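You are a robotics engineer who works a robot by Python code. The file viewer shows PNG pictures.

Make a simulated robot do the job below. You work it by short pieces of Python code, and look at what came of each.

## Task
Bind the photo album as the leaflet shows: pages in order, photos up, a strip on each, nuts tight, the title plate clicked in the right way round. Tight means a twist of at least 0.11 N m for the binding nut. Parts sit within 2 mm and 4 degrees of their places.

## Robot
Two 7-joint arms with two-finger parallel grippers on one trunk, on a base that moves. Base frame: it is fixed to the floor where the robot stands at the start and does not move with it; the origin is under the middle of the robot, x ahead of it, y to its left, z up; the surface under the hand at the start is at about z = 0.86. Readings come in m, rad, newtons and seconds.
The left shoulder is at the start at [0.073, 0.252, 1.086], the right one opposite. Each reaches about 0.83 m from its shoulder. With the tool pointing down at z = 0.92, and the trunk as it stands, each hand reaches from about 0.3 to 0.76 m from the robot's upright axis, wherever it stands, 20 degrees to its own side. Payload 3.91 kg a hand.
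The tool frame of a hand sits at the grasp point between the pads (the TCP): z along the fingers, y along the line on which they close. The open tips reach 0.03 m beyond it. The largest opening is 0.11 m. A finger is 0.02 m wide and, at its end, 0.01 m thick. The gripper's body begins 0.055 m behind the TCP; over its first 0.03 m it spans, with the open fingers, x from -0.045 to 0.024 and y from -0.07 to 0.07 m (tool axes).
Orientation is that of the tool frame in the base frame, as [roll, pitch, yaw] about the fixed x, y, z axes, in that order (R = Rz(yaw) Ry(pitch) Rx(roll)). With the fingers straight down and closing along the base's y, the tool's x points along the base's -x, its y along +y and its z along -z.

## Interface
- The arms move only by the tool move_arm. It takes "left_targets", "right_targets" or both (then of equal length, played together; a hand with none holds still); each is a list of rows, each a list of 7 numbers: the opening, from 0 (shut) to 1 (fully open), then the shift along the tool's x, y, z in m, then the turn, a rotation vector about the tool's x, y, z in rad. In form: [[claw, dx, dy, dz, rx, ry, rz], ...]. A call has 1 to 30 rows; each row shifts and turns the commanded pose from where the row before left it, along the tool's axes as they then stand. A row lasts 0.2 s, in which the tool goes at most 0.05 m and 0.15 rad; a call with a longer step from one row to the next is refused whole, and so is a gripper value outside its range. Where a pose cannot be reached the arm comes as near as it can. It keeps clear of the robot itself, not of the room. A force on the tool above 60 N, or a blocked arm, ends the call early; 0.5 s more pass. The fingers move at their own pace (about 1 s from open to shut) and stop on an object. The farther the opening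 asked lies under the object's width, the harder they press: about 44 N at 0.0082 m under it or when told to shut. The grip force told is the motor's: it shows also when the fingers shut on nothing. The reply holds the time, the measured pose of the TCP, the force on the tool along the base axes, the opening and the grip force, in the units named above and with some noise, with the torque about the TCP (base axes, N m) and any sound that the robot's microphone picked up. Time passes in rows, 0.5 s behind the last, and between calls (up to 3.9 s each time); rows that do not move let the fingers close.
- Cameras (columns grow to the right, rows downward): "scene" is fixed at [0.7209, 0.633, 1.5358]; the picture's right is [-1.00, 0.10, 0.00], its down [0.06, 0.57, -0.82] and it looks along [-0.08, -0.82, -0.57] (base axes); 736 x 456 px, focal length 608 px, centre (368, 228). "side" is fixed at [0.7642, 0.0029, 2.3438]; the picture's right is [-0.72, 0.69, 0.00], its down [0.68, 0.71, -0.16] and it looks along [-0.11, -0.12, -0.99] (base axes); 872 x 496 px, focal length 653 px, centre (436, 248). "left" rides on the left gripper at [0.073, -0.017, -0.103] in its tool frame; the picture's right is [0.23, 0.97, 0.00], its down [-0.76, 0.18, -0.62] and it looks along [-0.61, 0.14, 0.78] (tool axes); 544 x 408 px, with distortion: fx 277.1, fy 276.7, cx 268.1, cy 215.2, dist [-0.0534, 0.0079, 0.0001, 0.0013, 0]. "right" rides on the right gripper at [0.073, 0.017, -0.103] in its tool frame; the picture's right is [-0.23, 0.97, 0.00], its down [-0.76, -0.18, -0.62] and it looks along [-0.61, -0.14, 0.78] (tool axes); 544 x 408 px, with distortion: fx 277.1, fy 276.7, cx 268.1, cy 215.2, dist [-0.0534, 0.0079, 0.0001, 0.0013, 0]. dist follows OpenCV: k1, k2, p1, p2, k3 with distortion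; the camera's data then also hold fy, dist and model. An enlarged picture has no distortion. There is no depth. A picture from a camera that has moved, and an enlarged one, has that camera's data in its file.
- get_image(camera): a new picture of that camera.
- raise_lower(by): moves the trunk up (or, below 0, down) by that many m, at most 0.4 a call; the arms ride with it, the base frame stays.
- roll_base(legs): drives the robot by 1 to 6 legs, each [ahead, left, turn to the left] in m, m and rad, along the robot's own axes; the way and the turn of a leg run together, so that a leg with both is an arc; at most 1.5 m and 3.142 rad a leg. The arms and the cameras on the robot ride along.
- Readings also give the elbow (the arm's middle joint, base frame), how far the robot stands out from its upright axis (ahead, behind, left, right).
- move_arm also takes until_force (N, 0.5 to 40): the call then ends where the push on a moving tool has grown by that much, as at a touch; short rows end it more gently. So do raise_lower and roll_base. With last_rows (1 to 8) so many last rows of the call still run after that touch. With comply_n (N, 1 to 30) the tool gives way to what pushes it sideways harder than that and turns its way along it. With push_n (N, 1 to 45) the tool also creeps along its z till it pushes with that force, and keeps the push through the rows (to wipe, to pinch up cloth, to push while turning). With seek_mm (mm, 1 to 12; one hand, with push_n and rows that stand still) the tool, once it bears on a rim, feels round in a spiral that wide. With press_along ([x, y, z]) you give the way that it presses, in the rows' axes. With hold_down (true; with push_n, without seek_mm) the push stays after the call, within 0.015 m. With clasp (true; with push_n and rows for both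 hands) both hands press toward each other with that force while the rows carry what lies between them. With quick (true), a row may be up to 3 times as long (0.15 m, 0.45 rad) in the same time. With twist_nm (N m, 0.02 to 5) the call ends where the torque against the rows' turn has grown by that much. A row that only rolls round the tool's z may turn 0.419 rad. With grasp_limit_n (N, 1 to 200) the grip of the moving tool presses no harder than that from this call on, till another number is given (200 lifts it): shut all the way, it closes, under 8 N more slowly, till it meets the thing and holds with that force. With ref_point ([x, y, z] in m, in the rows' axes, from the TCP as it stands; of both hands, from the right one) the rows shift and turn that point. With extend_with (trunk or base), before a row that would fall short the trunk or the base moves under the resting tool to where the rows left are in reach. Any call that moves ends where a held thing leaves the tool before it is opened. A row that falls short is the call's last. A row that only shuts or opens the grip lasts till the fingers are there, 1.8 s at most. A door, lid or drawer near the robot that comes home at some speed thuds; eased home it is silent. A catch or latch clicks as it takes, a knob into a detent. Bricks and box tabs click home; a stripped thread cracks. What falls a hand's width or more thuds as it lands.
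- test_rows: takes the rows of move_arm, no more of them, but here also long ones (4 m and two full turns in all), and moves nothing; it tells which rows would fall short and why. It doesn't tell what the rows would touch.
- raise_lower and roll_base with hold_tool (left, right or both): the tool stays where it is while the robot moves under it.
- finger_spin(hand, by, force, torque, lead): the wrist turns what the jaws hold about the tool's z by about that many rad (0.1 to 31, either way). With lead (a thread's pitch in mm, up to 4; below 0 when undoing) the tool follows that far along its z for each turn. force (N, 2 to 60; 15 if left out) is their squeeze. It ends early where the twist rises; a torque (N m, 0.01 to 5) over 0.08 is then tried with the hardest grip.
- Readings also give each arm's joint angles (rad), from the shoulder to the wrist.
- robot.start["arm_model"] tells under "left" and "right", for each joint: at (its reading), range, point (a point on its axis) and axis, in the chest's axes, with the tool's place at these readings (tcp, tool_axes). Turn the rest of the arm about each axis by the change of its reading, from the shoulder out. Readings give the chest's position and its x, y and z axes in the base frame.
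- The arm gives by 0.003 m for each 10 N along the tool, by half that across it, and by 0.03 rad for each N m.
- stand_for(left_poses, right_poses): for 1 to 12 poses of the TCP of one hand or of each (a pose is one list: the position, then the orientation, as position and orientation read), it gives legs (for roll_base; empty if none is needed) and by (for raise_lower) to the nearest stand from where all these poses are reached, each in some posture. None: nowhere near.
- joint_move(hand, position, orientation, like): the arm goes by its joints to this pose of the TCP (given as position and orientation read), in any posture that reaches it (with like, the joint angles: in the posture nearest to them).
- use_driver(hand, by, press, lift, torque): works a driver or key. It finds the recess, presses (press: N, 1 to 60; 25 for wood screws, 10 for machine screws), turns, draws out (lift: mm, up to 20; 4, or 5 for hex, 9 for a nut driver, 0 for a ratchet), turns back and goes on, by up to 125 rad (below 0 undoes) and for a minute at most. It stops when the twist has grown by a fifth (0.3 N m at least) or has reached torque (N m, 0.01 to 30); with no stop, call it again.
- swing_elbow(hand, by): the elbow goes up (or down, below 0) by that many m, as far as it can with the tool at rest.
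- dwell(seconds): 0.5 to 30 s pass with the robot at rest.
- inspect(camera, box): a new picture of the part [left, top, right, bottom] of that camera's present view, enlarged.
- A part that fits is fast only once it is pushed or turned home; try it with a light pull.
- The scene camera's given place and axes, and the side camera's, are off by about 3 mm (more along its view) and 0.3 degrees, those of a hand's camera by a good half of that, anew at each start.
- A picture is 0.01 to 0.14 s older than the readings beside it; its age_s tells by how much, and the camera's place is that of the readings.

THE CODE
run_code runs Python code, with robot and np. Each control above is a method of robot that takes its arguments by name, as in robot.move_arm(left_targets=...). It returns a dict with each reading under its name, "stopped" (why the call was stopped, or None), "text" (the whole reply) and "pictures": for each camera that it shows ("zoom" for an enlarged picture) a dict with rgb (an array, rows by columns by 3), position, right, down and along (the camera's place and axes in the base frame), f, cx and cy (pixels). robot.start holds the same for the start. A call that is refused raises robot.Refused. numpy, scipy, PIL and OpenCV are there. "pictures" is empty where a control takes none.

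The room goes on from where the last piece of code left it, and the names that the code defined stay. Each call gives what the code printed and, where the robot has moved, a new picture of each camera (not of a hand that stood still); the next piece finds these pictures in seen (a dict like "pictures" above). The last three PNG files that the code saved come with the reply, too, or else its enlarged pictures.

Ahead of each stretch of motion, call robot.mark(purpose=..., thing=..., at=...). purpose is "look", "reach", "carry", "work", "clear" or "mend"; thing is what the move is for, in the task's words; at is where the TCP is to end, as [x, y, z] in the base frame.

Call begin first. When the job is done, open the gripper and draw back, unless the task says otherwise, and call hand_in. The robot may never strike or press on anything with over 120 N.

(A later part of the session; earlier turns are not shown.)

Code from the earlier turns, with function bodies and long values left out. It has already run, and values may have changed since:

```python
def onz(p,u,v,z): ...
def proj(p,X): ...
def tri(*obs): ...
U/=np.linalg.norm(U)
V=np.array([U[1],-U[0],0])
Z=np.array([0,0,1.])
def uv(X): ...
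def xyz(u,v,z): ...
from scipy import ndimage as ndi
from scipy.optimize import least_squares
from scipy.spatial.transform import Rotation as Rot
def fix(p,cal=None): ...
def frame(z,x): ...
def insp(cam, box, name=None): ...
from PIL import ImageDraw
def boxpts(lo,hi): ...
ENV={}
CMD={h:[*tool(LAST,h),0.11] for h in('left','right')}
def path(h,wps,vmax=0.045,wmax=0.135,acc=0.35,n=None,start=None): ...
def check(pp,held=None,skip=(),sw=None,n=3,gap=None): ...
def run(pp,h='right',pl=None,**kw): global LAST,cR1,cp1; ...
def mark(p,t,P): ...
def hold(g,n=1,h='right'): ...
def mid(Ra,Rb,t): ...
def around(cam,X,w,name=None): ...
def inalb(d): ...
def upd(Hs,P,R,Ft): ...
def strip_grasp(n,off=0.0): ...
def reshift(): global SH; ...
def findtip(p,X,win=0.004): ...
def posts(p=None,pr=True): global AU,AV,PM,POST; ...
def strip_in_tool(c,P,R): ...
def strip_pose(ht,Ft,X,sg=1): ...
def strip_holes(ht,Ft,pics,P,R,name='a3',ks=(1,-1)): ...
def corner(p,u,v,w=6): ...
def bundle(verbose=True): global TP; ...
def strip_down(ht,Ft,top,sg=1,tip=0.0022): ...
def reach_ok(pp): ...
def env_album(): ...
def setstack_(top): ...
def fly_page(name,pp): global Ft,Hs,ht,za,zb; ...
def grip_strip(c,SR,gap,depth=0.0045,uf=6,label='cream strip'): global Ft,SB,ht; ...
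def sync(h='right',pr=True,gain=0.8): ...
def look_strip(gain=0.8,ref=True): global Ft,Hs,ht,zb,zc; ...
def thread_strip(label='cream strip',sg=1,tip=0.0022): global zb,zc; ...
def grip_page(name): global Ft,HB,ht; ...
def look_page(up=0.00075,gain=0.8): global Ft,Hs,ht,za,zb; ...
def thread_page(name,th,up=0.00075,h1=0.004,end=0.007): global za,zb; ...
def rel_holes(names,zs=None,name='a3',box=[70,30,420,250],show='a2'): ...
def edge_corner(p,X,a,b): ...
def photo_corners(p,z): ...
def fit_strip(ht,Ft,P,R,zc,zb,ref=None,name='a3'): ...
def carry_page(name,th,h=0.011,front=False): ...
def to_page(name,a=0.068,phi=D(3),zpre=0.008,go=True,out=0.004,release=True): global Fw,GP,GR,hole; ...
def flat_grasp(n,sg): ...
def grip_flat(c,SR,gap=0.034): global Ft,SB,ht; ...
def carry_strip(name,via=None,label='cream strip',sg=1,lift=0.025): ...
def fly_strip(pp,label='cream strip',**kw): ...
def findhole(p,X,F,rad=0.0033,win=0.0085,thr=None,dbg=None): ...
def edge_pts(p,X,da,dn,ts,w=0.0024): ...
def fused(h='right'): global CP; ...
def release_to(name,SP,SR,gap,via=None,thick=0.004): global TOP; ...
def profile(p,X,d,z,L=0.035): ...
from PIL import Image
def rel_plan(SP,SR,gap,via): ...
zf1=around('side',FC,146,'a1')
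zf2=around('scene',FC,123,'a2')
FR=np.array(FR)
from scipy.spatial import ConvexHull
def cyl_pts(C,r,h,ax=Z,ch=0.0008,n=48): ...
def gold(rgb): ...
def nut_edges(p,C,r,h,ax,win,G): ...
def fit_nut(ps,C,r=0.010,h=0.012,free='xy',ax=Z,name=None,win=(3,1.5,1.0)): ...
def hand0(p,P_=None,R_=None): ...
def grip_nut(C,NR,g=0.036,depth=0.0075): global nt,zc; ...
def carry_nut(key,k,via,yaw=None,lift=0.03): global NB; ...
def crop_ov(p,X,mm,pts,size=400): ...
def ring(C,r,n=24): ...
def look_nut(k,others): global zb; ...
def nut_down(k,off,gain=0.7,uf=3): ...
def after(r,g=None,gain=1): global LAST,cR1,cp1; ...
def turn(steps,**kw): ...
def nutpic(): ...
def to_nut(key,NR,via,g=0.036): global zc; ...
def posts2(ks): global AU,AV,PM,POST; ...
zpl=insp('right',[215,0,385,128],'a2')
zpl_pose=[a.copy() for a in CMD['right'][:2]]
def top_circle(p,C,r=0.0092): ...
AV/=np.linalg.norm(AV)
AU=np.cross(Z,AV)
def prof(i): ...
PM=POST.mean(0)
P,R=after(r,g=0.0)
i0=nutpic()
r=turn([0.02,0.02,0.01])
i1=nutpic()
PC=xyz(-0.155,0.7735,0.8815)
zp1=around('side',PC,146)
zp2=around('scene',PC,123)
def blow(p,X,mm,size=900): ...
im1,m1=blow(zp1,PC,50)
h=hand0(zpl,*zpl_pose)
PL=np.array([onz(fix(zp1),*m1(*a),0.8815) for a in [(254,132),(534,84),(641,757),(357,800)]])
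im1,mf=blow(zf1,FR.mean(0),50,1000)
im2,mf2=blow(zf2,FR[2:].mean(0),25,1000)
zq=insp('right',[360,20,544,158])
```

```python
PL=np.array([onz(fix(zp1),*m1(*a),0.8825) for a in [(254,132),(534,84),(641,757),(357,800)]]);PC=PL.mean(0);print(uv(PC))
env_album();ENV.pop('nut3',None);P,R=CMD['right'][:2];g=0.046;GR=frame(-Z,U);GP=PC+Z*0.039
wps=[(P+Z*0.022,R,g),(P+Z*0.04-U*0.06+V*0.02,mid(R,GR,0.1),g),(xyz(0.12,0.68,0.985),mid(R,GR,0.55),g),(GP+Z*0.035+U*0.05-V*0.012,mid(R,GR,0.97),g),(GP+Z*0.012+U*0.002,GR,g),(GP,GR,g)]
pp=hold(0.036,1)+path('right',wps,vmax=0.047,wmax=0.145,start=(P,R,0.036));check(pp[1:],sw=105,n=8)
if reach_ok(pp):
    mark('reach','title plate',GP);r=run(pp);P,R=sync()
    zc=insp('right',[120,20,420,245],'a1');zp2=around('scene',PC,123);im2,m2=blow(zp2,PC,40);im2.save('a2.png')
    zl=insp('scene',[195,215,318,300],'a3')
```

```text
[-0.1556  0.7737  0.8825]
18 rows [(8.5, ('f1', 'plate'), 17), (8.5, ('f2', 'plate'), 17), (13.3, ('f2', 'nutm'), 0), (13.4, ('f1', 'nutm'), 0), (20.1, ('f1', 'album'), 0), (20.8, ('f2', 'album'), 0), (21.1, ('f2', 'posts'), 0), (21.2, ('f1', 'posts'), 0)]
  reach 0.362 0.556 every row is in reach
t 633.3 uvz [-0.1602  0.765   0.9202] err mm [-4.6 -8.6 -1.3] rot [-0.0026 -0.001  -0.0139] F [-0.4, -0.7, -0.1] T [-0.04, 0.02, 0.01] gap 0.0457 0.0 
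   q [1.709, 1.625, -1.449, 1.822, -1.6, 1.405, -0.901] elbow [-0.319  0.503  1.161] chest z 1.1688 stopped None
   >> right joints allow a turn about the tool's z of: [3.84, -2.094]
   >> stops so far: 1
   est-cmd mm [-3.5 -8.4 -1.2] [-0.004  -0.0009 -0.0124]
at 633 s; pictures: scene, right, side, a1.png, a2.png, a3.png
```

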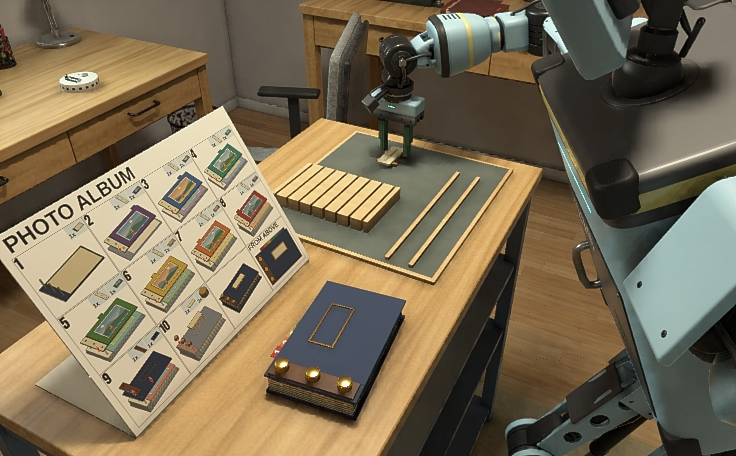

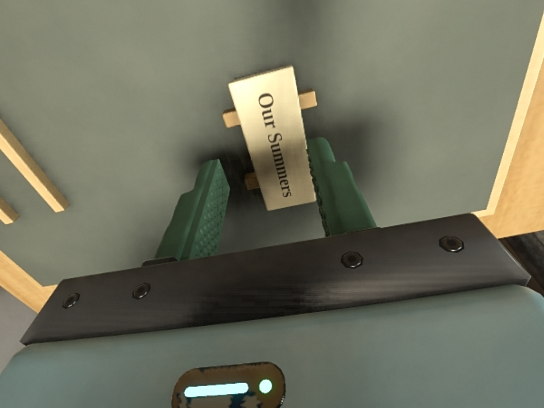

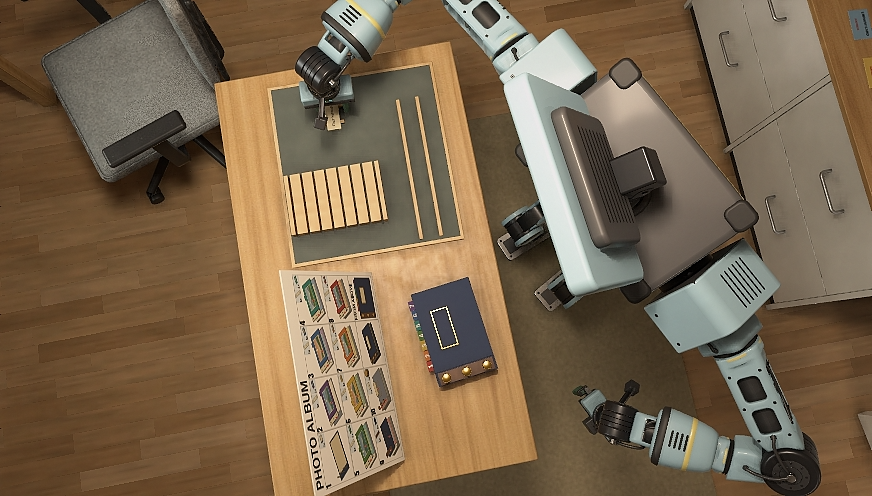

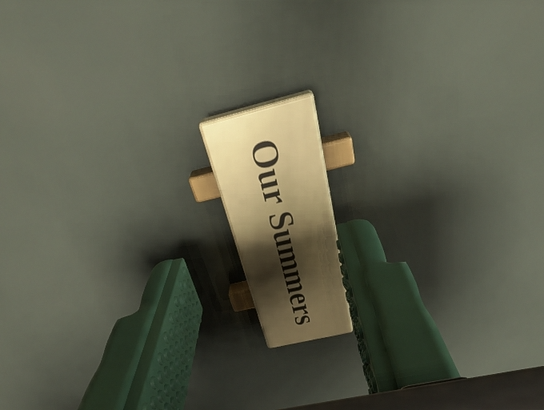

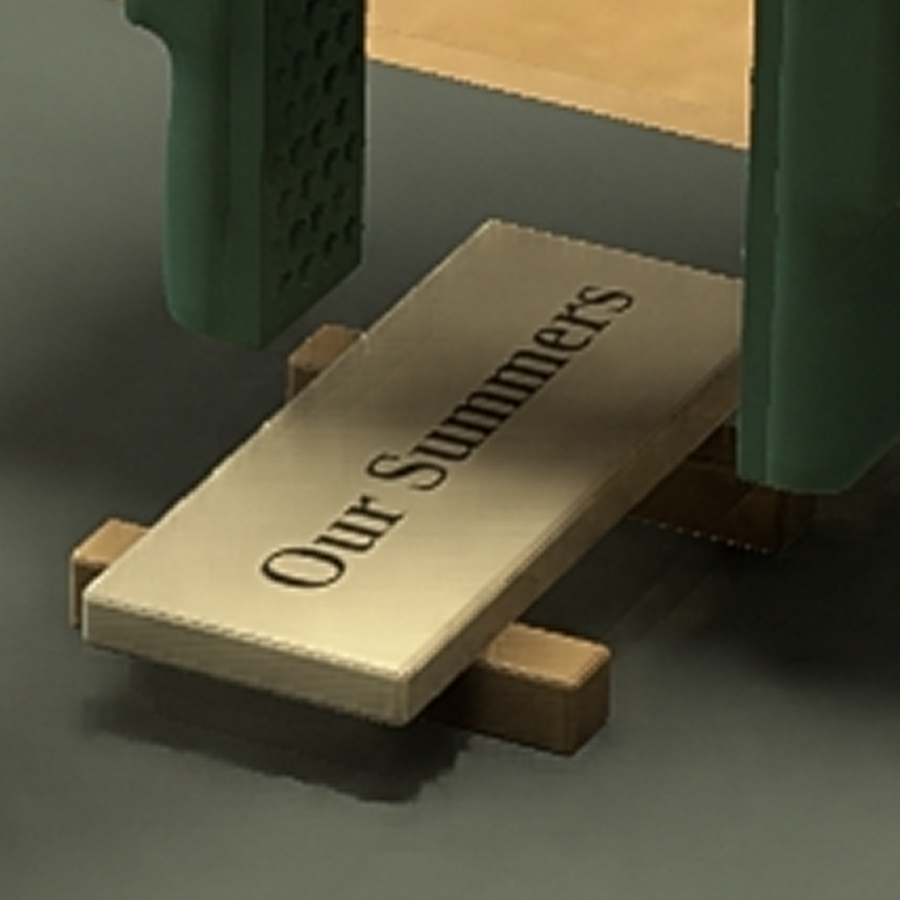

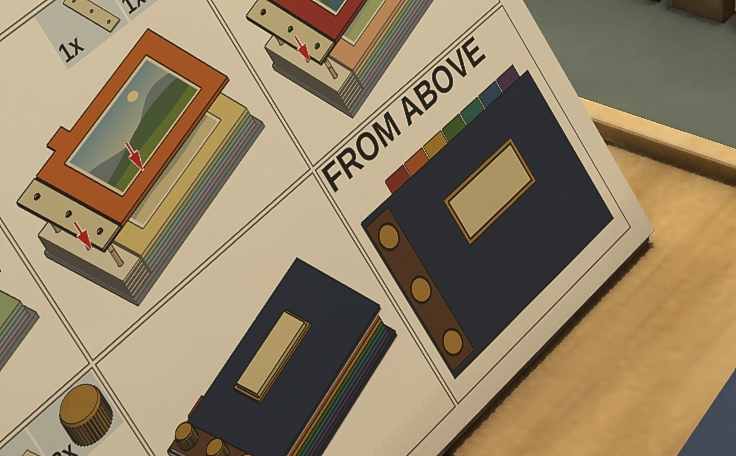

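```python
for a,b in zip([(254,132),(641,757),(357,800)],[(492,218),(408,671),(83,594)]):
    X,e=tri((fix(zp1),*m1(*a)),(fix(zp2),*m2(*b)));print(uv(X),np.round(e,4))
    if a[0]==641:
        s=np.linalg.norm(proj(fix(zp2),X-Z*0.001)-proj(fix(zp2),X));print('thick',np.linalg.norm(np.array(m2(404,726))-np.array(m2(408,671)))/s)
h=hand0(zc)
for b in [(199,124),(313,96),(268,348)]:
    X=onz(h,*b,0.8825);print('hand',uv(X))
FC=PM+AU*-0.10468+AV*0.01761;FC[2]=0.9003
zf1=around('side',FC,146);zf2=around('scene',FC,123);im1,mf=blow(zf1,FC,52,1040);im1.save('a1.png');im2,mf2=blow(zf2,FC,42,1000);im2.save('a2.png')
```

```text
[-0.1946  0.7892  0.8839] [0.0002 0.0002]
[-0.1152  0.7576  0.8842] [0.0001 0.0001]
thick 5.43245032520195
[-0.1159  0.7895  0.8831] [0.0001 0.0001]
hand [-0.1149  0.7589  0.8825]
hand [-0.1155  0.7906  0.8825]
hand [-0.195   0.7588  0.8825]
at 633 s; pictures: a1.png, a2.png
```

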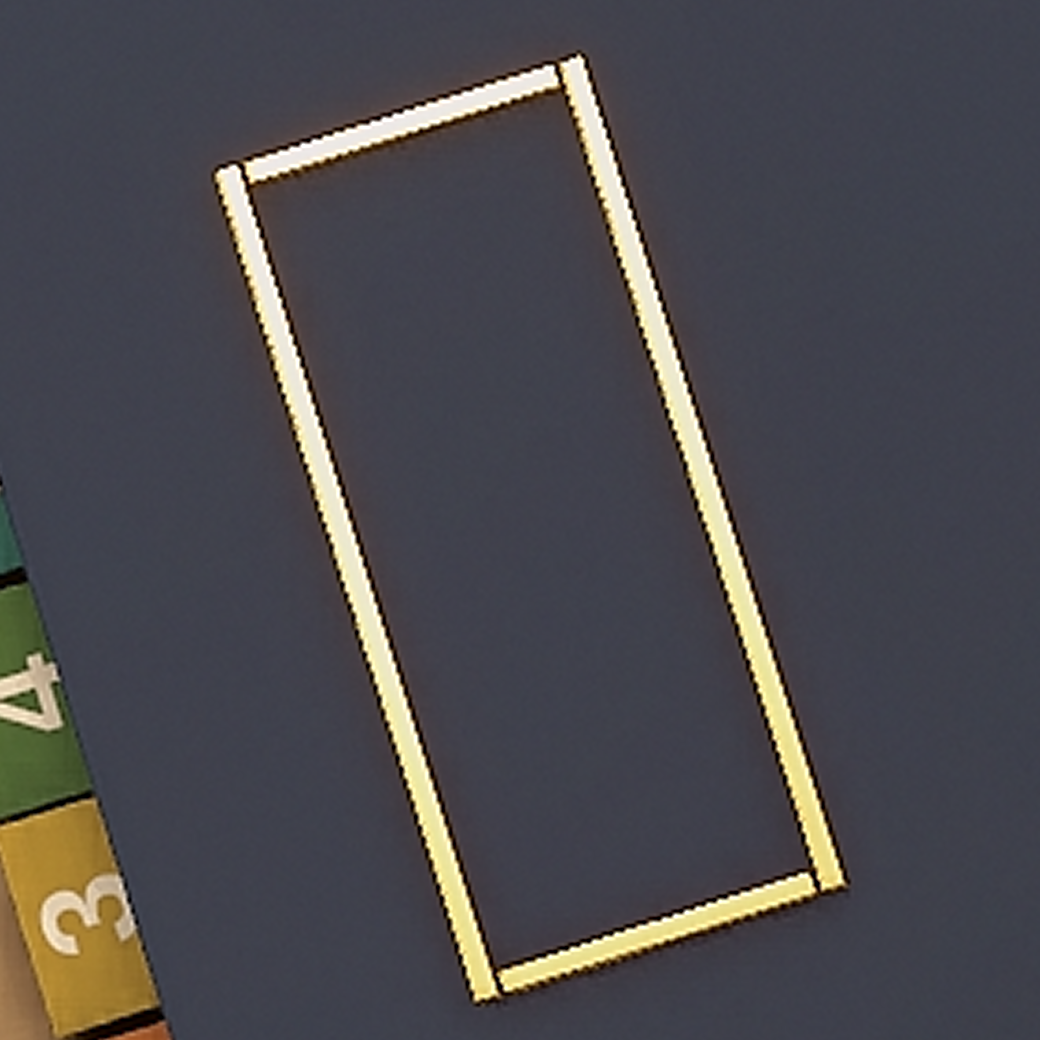

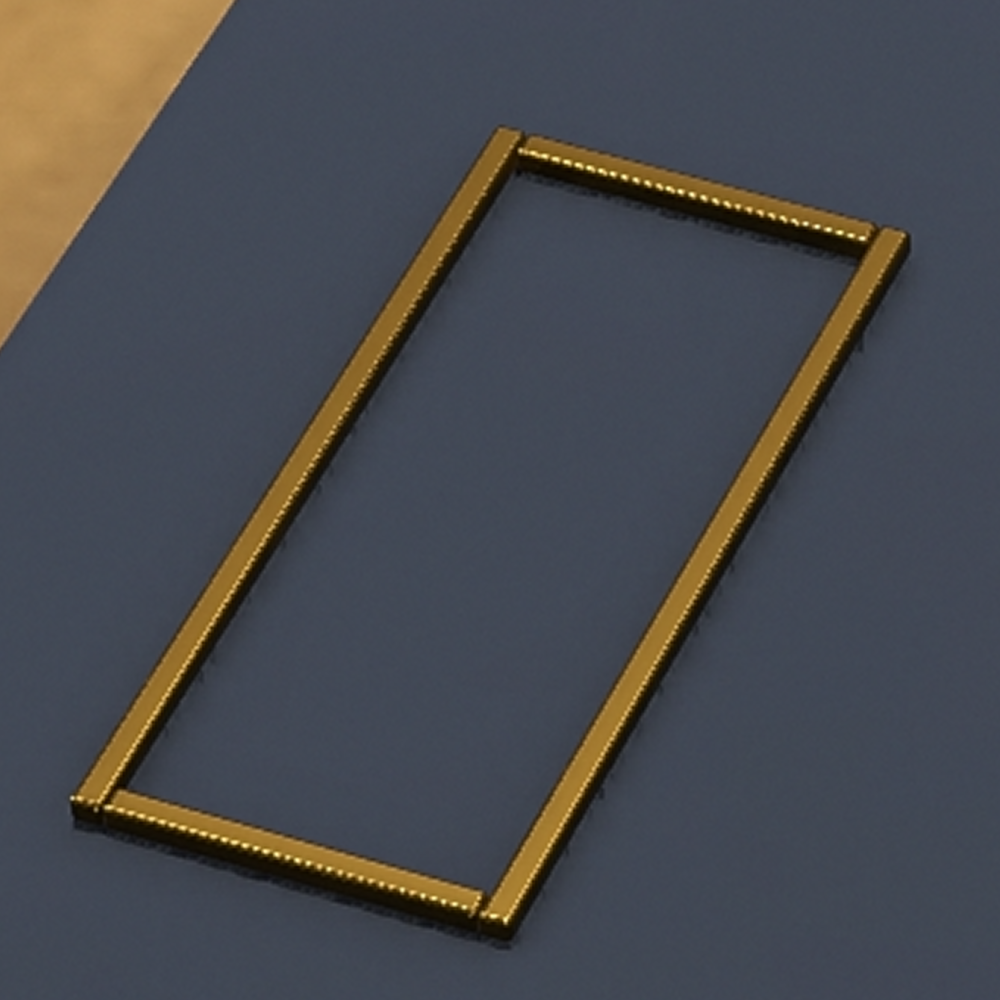

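```python
def plate_pts(C,F,L=0.040,W=0.016,T=0.006,b=0.0004):
    # F columns: along, across, down
    o=[]
    for sx in(1,-1):
        for sy in(1,-1):
            for z,zi in((0,b),(T,T-b)):
                o+=[[sx*(L-b),sy*(W-b),z],[sx*L,sy*(W-b),zi],[sx*(L-b),sy*W,zi]]
    return C+np.array(o)@F.T
def sil_edges(p,pts,C,win):
    f=ndi.gaussian_filter(p['rgb'].astype(float),(0.6,0.6,0));w=proj(p,pts);hl=ConvexHull(w);vv=w[hl.vertices]
    s=np.linalg.norm(proj(p,C+np.array(p['right'])*0.001)-proj(p,C));out=[];c=w.mean(0);H_,W_=f.shape[:2]
    for a,b in zip(vv,np.roll(vv,-1,0)):
        l=np.linalg.norm(b-a)
        if l<8*s:continue
        d=(b-a)/l;n=np.array([d[1],-d[0]]);n*=np.sign(n@(a-c))
        for t in np.arange(1.5*s,l-1.5*s,1.5*s):
            x=a+d*t;tt=np.linspace(-win*s,win*s,41);xy=x+np.outer(tt,n)
            if xy.min()<1 or xy[:,0].max()>W_-2 or xy[:,1].max()>H_-2:continue
            pr=np.stack([ndi.map_coordinates(f[...,k],[xy[:,1]-.5,xy[:,0]-.5],order=1) for k in range(3)],1)
            if (pr[:,1]-pr[:,0]).max()>9:continue
            gd=-np.gradient(np.log(pr[:,0]+15));i=gd[2:-2].argmax()+2
            if gd[i]/(tt[1]-tt[0])<0.04 or i in(2,38):continue
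            out.append(x+n*(tt[i]+(tt[1]-tt[0])*0.5*(gd[i-1]-gd[i+1])/(gd[i-1]-2*gd[i]+gd[i+1])))
    return np.array(out),s
def fit_plate(ps,C,F,sig,wins=(2.5,1.2,0.8),name=None):
    x=np.zeros(6);sig=np.array(sig)
    def pose(x):return C+F@x[:3],F@Rot.from_rotvec(x[3:]).as_matrix()
    for wn in wins:
        E=[sil_edges(p,plate_pts(*pose(x)),C,wn) for p in ps]
        def res(x):
            o=list(x/sig*0.1)
            for p,(e,s) in zip(ps,E):
                eq=ConvexHull(proj(p,plate_pts(*pose(x)))).equations;o+=list((e@eq[:,:2].T+eq[:,2]).max(1)/s)
            return np.array(o)
        o=least_squares(res,x,x_scale=0.001,loss='cauchy',f_scale=0.12);x=o.x
    print('  plate fit',np.round(x*1000,2),'n',[len(e) for e,s in E],'med',round(np.median(np.abs(o.fun[6:])),3))
    if name:
        ims=[]
        for p,(e,s) in zip(ps,E):
            im=Image.fromarray(np.clip(255*(p['rgb']/255.)**0.7,0,255).astype(np.uint8));k=820/im.height;im=im.resize((int(im.width*k),820),Image.BICUBIC);d=ImageDraw.Draw(im)
            for q in e*k:d.ellipse([q[0]-1,q[1]-1,q[0]+1,q[1]+1],fill=(255,0,255))
            for q in proj(p,plate_pts(*pose(x)))*k:d.ellipse([q[0]-1,q[1]-1,q[0]+1,q[1]+1],fill=(0,255,255))
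            ims.append(np.array(im))
        Image.fromarray(np.hstack(ims)).save(name+'.png')
    return pose(x)
P,R=CMD['right'][:2];PC=xyz(-0.1553,0.7745,0.8835)
zc=insp('right',[165,55,381,217])
C_,F_=fit_plate([hand0(zc)],PC,frame(-Z,U),[.003,.003,.003,.003,.003,.02],name='a1')
print(uv(C_),'in tool',np.round(R.T@(C_-P)*1000,2),np.round(Rot.from_matrix(R.T@F_).as_rotvec(),4))
FR=[]
for a,b in zip([(213,171),(583,52),(848,886),(473,1003)],[(497,124),(912,231),(514,926),(69,800)]):
    X,e=tri((fix(zf1),*mf(*a)),(fix(zf2),*mf2(*b)));FR.append(X);print(uv(X),np.round(e,4),inalb(X-PM))
FR=np.array(FR);print(np.round(np.linalg.norm(FR-np.roll(FR,-1,0),axis=1),4))
```

```text
plate fit [ 0.88  0.36 -0.84  2.97  4.95 -0.72] n [132] med 0.055
[-0.1544  0.7749  0.8843] in tool [ 4.1   7.78 36.19] [ 0.0062  0.0057 -0.0107]
[0.3435 0.6256 0.9007] [0. 0.] [-147.29   36.02  -10.72]
[0.3381 0.5869 0.9006] [0. 0.] [-147.1    -3.01  -10.8 ]
[0.4242 0.5752 0.9003] [0.0002 0.0002] [-60.22  -2.31 -11.09]
[0.4293 0.6142 0.9002] [0. 0.] [-60.77  36.98 -11.19]
[0.039  0.0869 0.0393 0.0865]
at 633 s; pictures: a1.png
```

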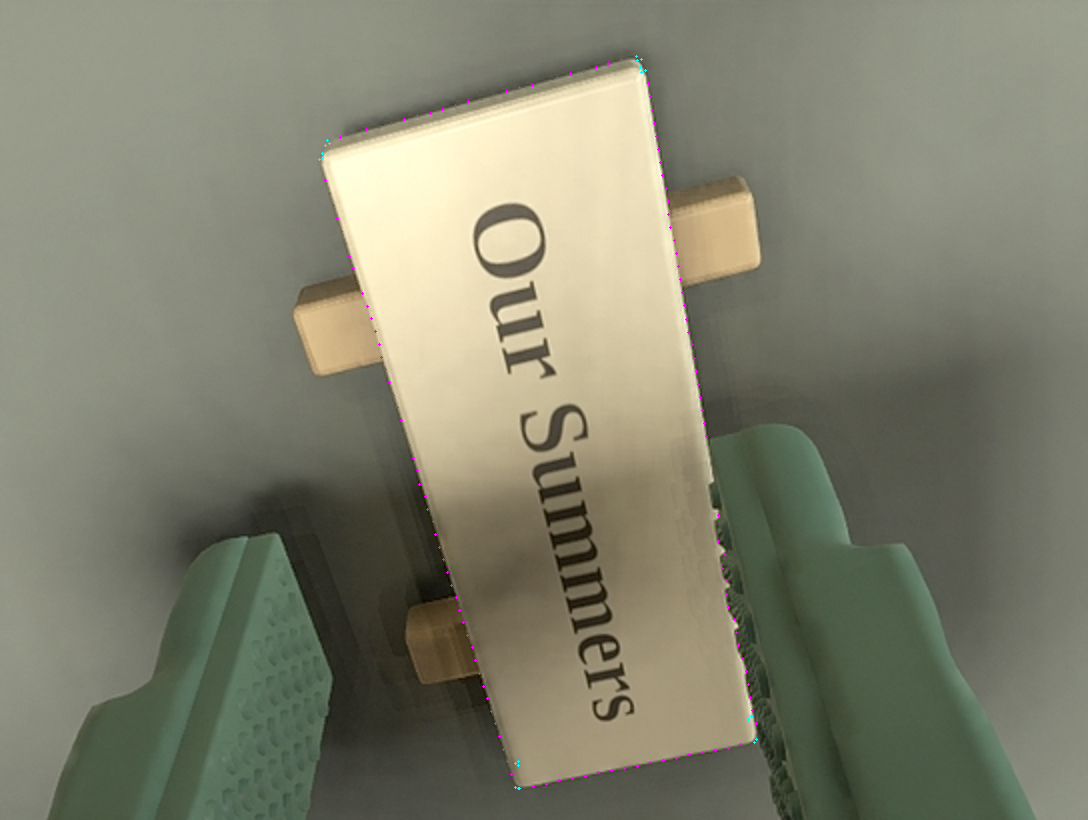

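```python
PC=C_.copy();PC[2]=0.8840;GR=frame(-Z,U)
T=PC+Z*(0.030-0.0025);P,R=CMD['right'][:2];g=0.046
pp=path('right',[(PC+Z*0.0335,GR,g),(T,GR,g)],vmax=0.005,acc=0.6)
mark('reach','title plate',T);r=run(pp,until_force=6);P,R=sync(gain=1)
zc=insp('right',[165,55,381,217])
C_,F_=fit_plate([hand0(zc)],PC,frame(-Z,U),[.003,.003,.003,.003,.003,.02],name='a1')
print(uv(C_),'in tool',np.round(R.T@(C_-P)*1000,2),np.round(Rot.from_matrix(R.T@F_).as_rotvec(),4))
zp2=around('scene',PC,123);im2,m2=blow(zp2,PC,40);im2.save('a2.png')
```

```text
t 634.4 uvz [-0.1543  0.7738  0.9119] err mm [ 0.2 -1.1  0.4] rot [-0.0006 -0.002  -0.0059] F [-0.4, 0.0, 0.2] T [0.0, 0.01, -0.01] gap 0.0457 0.1 
   q [1.695, 1.59, -1.45, 1.787, -1.607, 1.391, -0.909] elbow [-0.314  0.513  1.155] chest z 1.1688 stopped None
   >> right joints allow a turn about the tool's z of: [3.84, -2.094]
   >> stops so far: 1
   est-cmd mm [ 0.1 -0.9  0.5] [-0.0018 -0.0016 -0.0043]
  plate fit [-0.86 -1.56 -0.34  0.05 -7.15  0.45] n [110] med 0.057
[-0.1553  0.7733  0.8843] in tool [-0.93 -0.66 27.66] [ 0.0019 -0.0055 -0.0039]
at 634 s; pictures: scene, right, side, a1.png, a2.png
```

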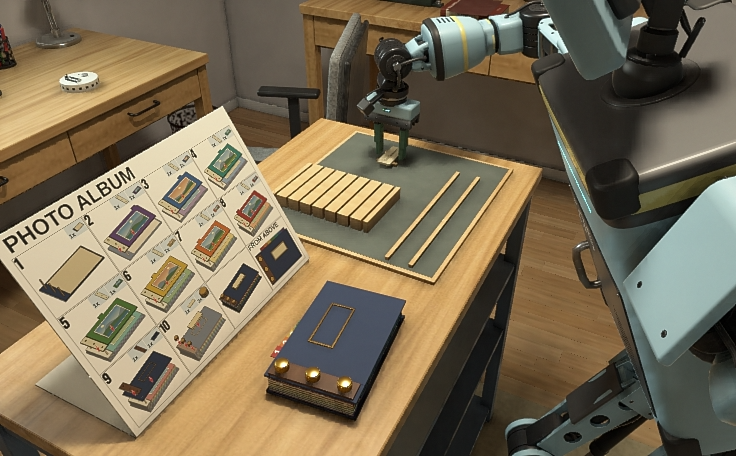

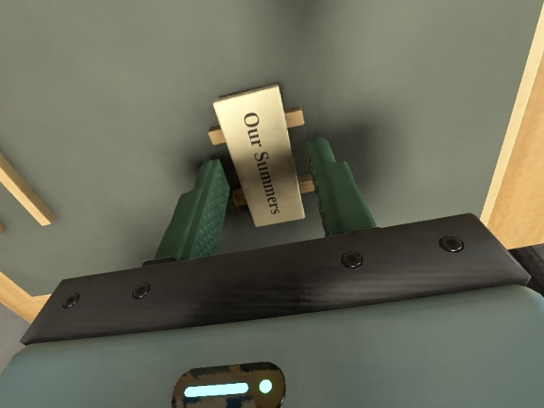

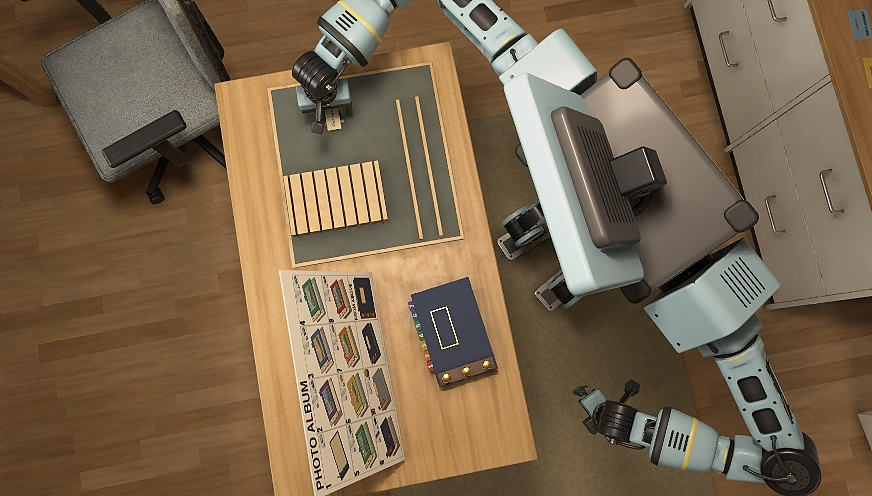

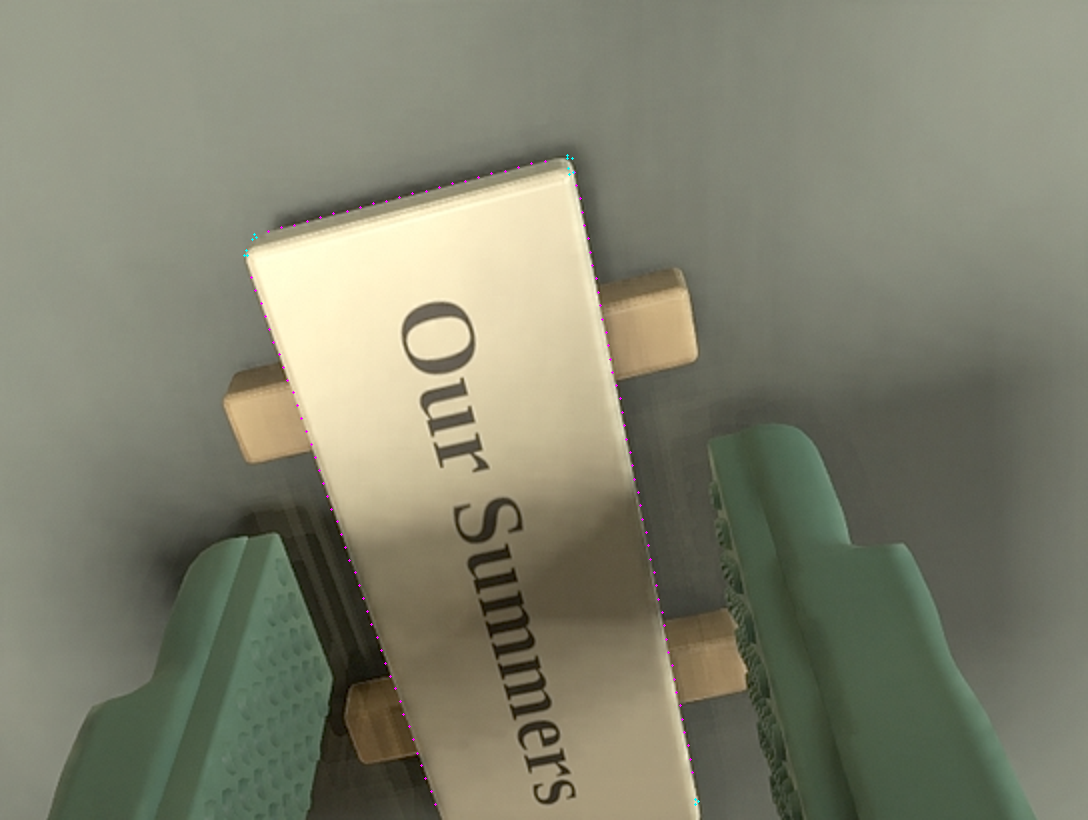

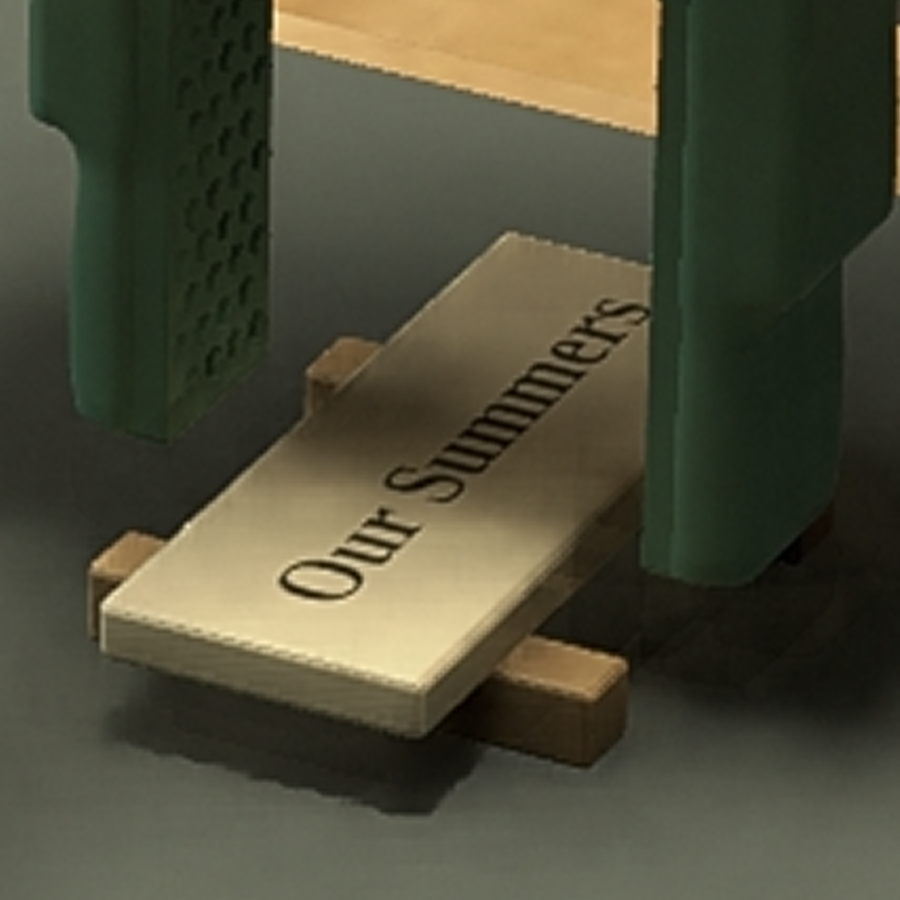

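```python
q=fix(zp2);a=np.array(m2(165,443));b=np.array(m2(643,571))
# plate's top corners in this same picture fix its place; solve the fingertip's height with its xy taken from the hand camera
K=[onz(q,*m2(*c),0.8837) for c in [(512,232),(426,685),(101,607)]];pc=0.5*(K[0]+K[1]);print('plate centre',uv(pc))
pt=R.T@(C_-P)
for w,sy in((a,1),(b,-1)):
    X0=pc+R[:,0]*(0.010-pt[0])+R[:,1]*(sy*0.0229-pt[1]);X0[2]=0.8837
    w0=proj(q,X0);J=np.stack([proj(q,X0-Z*0.001)-w0,proj(q,X0+R[:,1]*0.001)-w0],1);print('depth, dy mm',np.linalg.solve(J,w-w0))
```

```text
plate centre [-0.1553  0.7733  0.8837]
depth, dy mm [0.2489 1.3407]
depth, dy mm [ 0.7469 -0.3544]
at 634 s; pictures: none, as the robot has not moved
```

```python
P,R=CMD['right'][:2];T=P-Z*0.0015
mark('reach','title plate',T);r=run([(T,R,0.046),(T,R,0.0)]);P,R=sync(gain=1)
zc=insp('right',[160,70,384,238])
C_,F_=fit_plate([hand0(zc)],P+R@np.array([-0.0009,0,0.0262]),frame(-Z,R[:,0]),[.003,.003,.003,.003,.003,.02],name='a1')
print(uv(C_),'in tool',np.round(R.T@(C_-P)*1000,2),np.round(Rot.from_matrix(R.T@F_).as_rotvec(),4))
zp2=around('scene',PC,123);im2,m2=blow(zp2,PC,40);im2.save('a2.png')
```

```text
t 635.3 uvz [-0.1533  0.7736  0.9098] err mm [ 1.  -0.3 -0.7] rot [-0.0008 -0.0004 -0.0016] F [1.1, 0.3, 2.1] T [0.0, 0.01, -0.02] gap 0.0306 43.6 
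   q [1.693, 1.59, -1.452, 1.787, -1.609, 1.388, -0.909] elbow [-0.314  0.513  1.155] chest z 1.1688 stopped None
   >> right joints allow a turn about the tool's z of: [3.84, -2.094]
   >> stops so far: 1
   est-cmd mm [ 0.2 -0.1  0.2] [-0.0006 -0.0008 -0.0007]
  plate fit [-0.11 -0.01  0.77  0.88  1.92 -2.32] n [95] med 0.059
[-0.1552  0.7739  0.8837] in tool [-1.01 -0.01 26.97] [ 0.0033  0.0043 -0.0023]
at 635 s; pictures: scene, right, side, a1.png, a2.png
```

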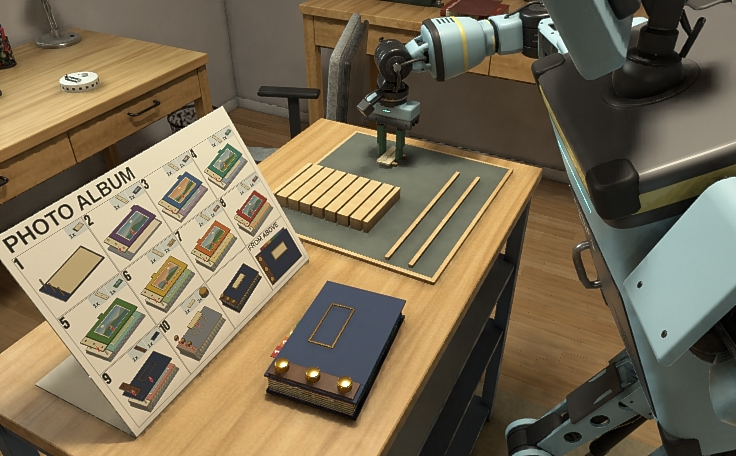

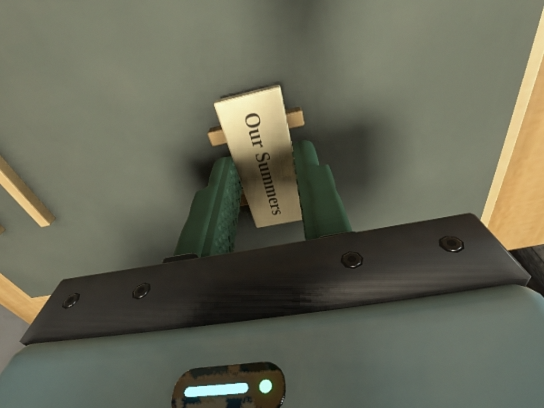

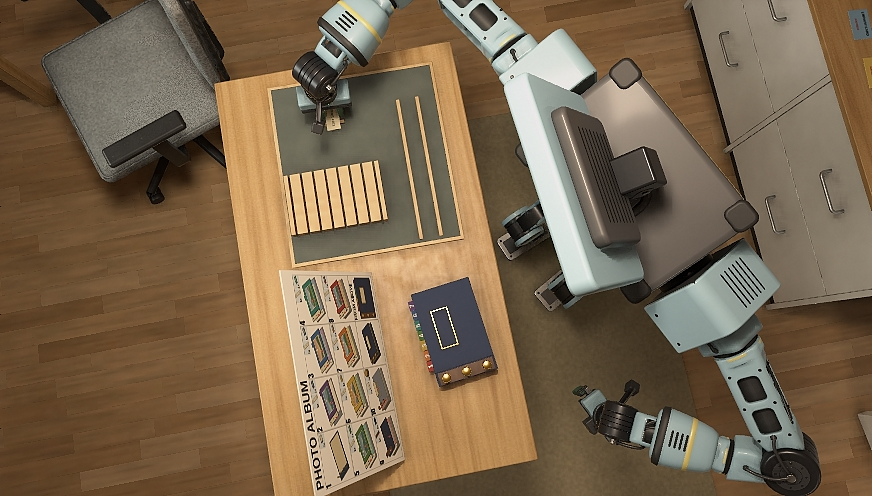

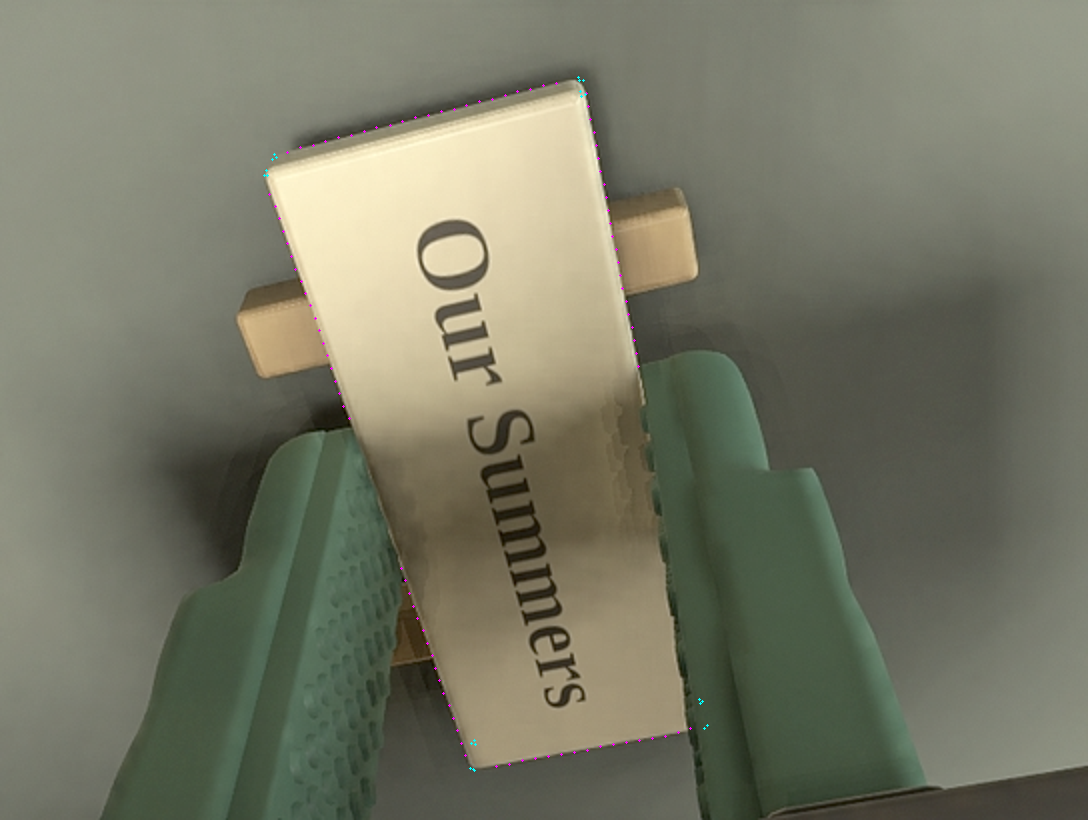

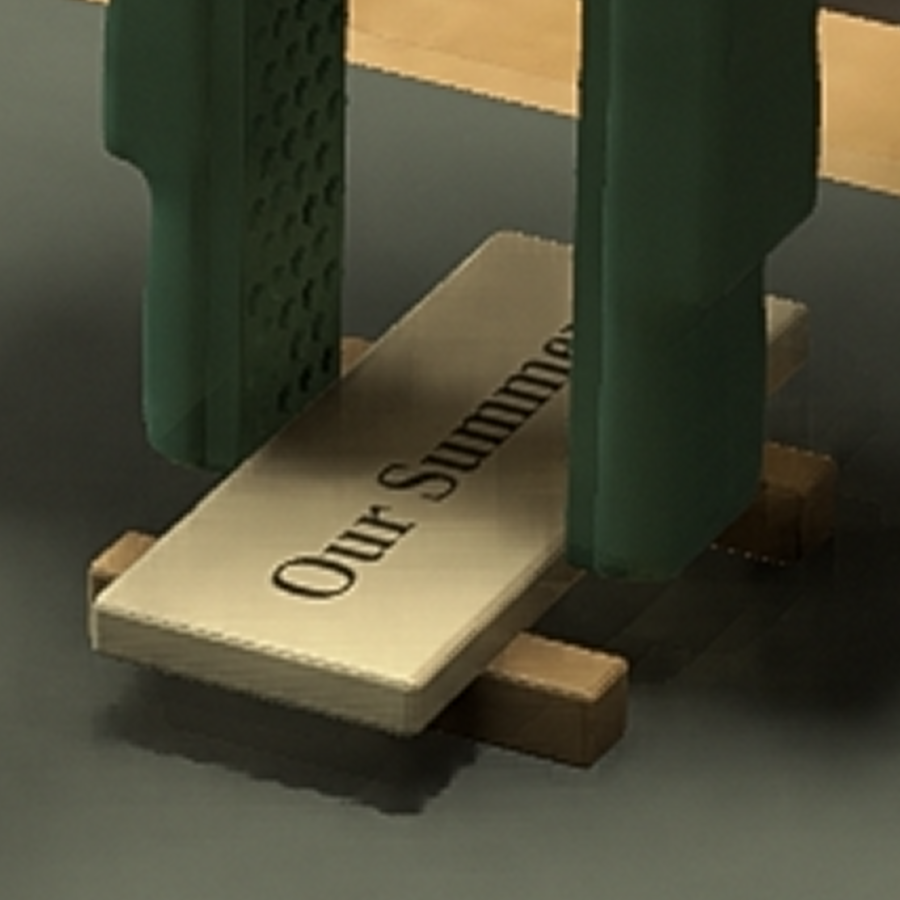

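```python
pt=np.array([-0.0010,0,0.0270]);FC=FR.mean(0);FC[2]=0.9004
FU=FR[2]+FR[3]-FR[0]-FR[1];FU[2]=0;FU/=np.linalg.norm(FU);FV=np.cross(FU,Z);print(uv(FC),uv(FU),uv(AU),uv(FV))
TOP=0.9004;env_album();ENV.pop('plate',None)
HR=frame(-Z,FU);HP=FC+Z*0.010-HR@pt;P,R=CMD['right'][:2]
PB=pt+boxpts([-.04,-.016,0],[.04,.016,.006])
wps=[(P+Z*0.025,R,0),(P+Z*0.055+U*0.06-V*0.015,mid(R,HR,0.2),0),(HP+Z*0.036-U*0.05+V*0.015,mid(R,HR,0.97),0),(HP+Z*0.016-U*0.002,HR,0),(HP,HR,0)]
pp=path('right',wps,vmax=0.045);check(pp[1:],held=PB,sw=105,gap=0.031,n=8)
if reach_ok(pp):
    mark('carry','title plate',HP);r=run(pp);P,R=sync(gain=1)
    zc=insp('right',[160,70,384,238]);Image.fromarray(np.clip(255*(zc['rgb']/255.)**0.7,0,255).astype(np.uint8)).resize((1088,816),Image.BICUBIC).save('a1.png')
    zb=around('scene',FC,123,'a2')
```

```text
[0.3838 0.6005 0.9004] [ 0.991  -0.1337  0.    ] [ 0.9897 -0.1433 -0.    ] [0.1337 0.991  0.    ]
15 rows [(4.0, ('held', 'album'), 14), (7.0, ('f1', 'album'), 14), (7.0, ('f2', 'album'), 14), (35.0, ('f1b', 'album'), 14), (35.0, ('f2b', 'album'), 14), (35.4, ('held', 'rack'), 2), (39.8, ('f2', 'rack'), 3), (39.9, ('f1', 'rack'), 3)]
  reach 0.37 0.482 every row is in reach
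t 639.0 uvz [0.3831 0.5988 0.9396] err mm [-1.6 -1.5  2.2] rot [-0.0013  0.0022  0.004 ] F [-0.2, 0.0, -0.6] T [0.03, -0.03, 0.02] gap 0.0306 43.7 
   q [1.895, 0.22, -1.536, 1.651, -1.674, 1.59, 0.173] elbow [0.08  0.665 1.123] chest z 1.167 stopped None
   >> right joints allow a turn about the tool's z of: [2.967, -3.142]
   >> stops so far: 1
   est-cmd mm [-1.5 -1.6  2.7] [-0.0022  0.0017  0.0044]
at 639 s; pictures: scene, right, side, a1.png, a2.png
```

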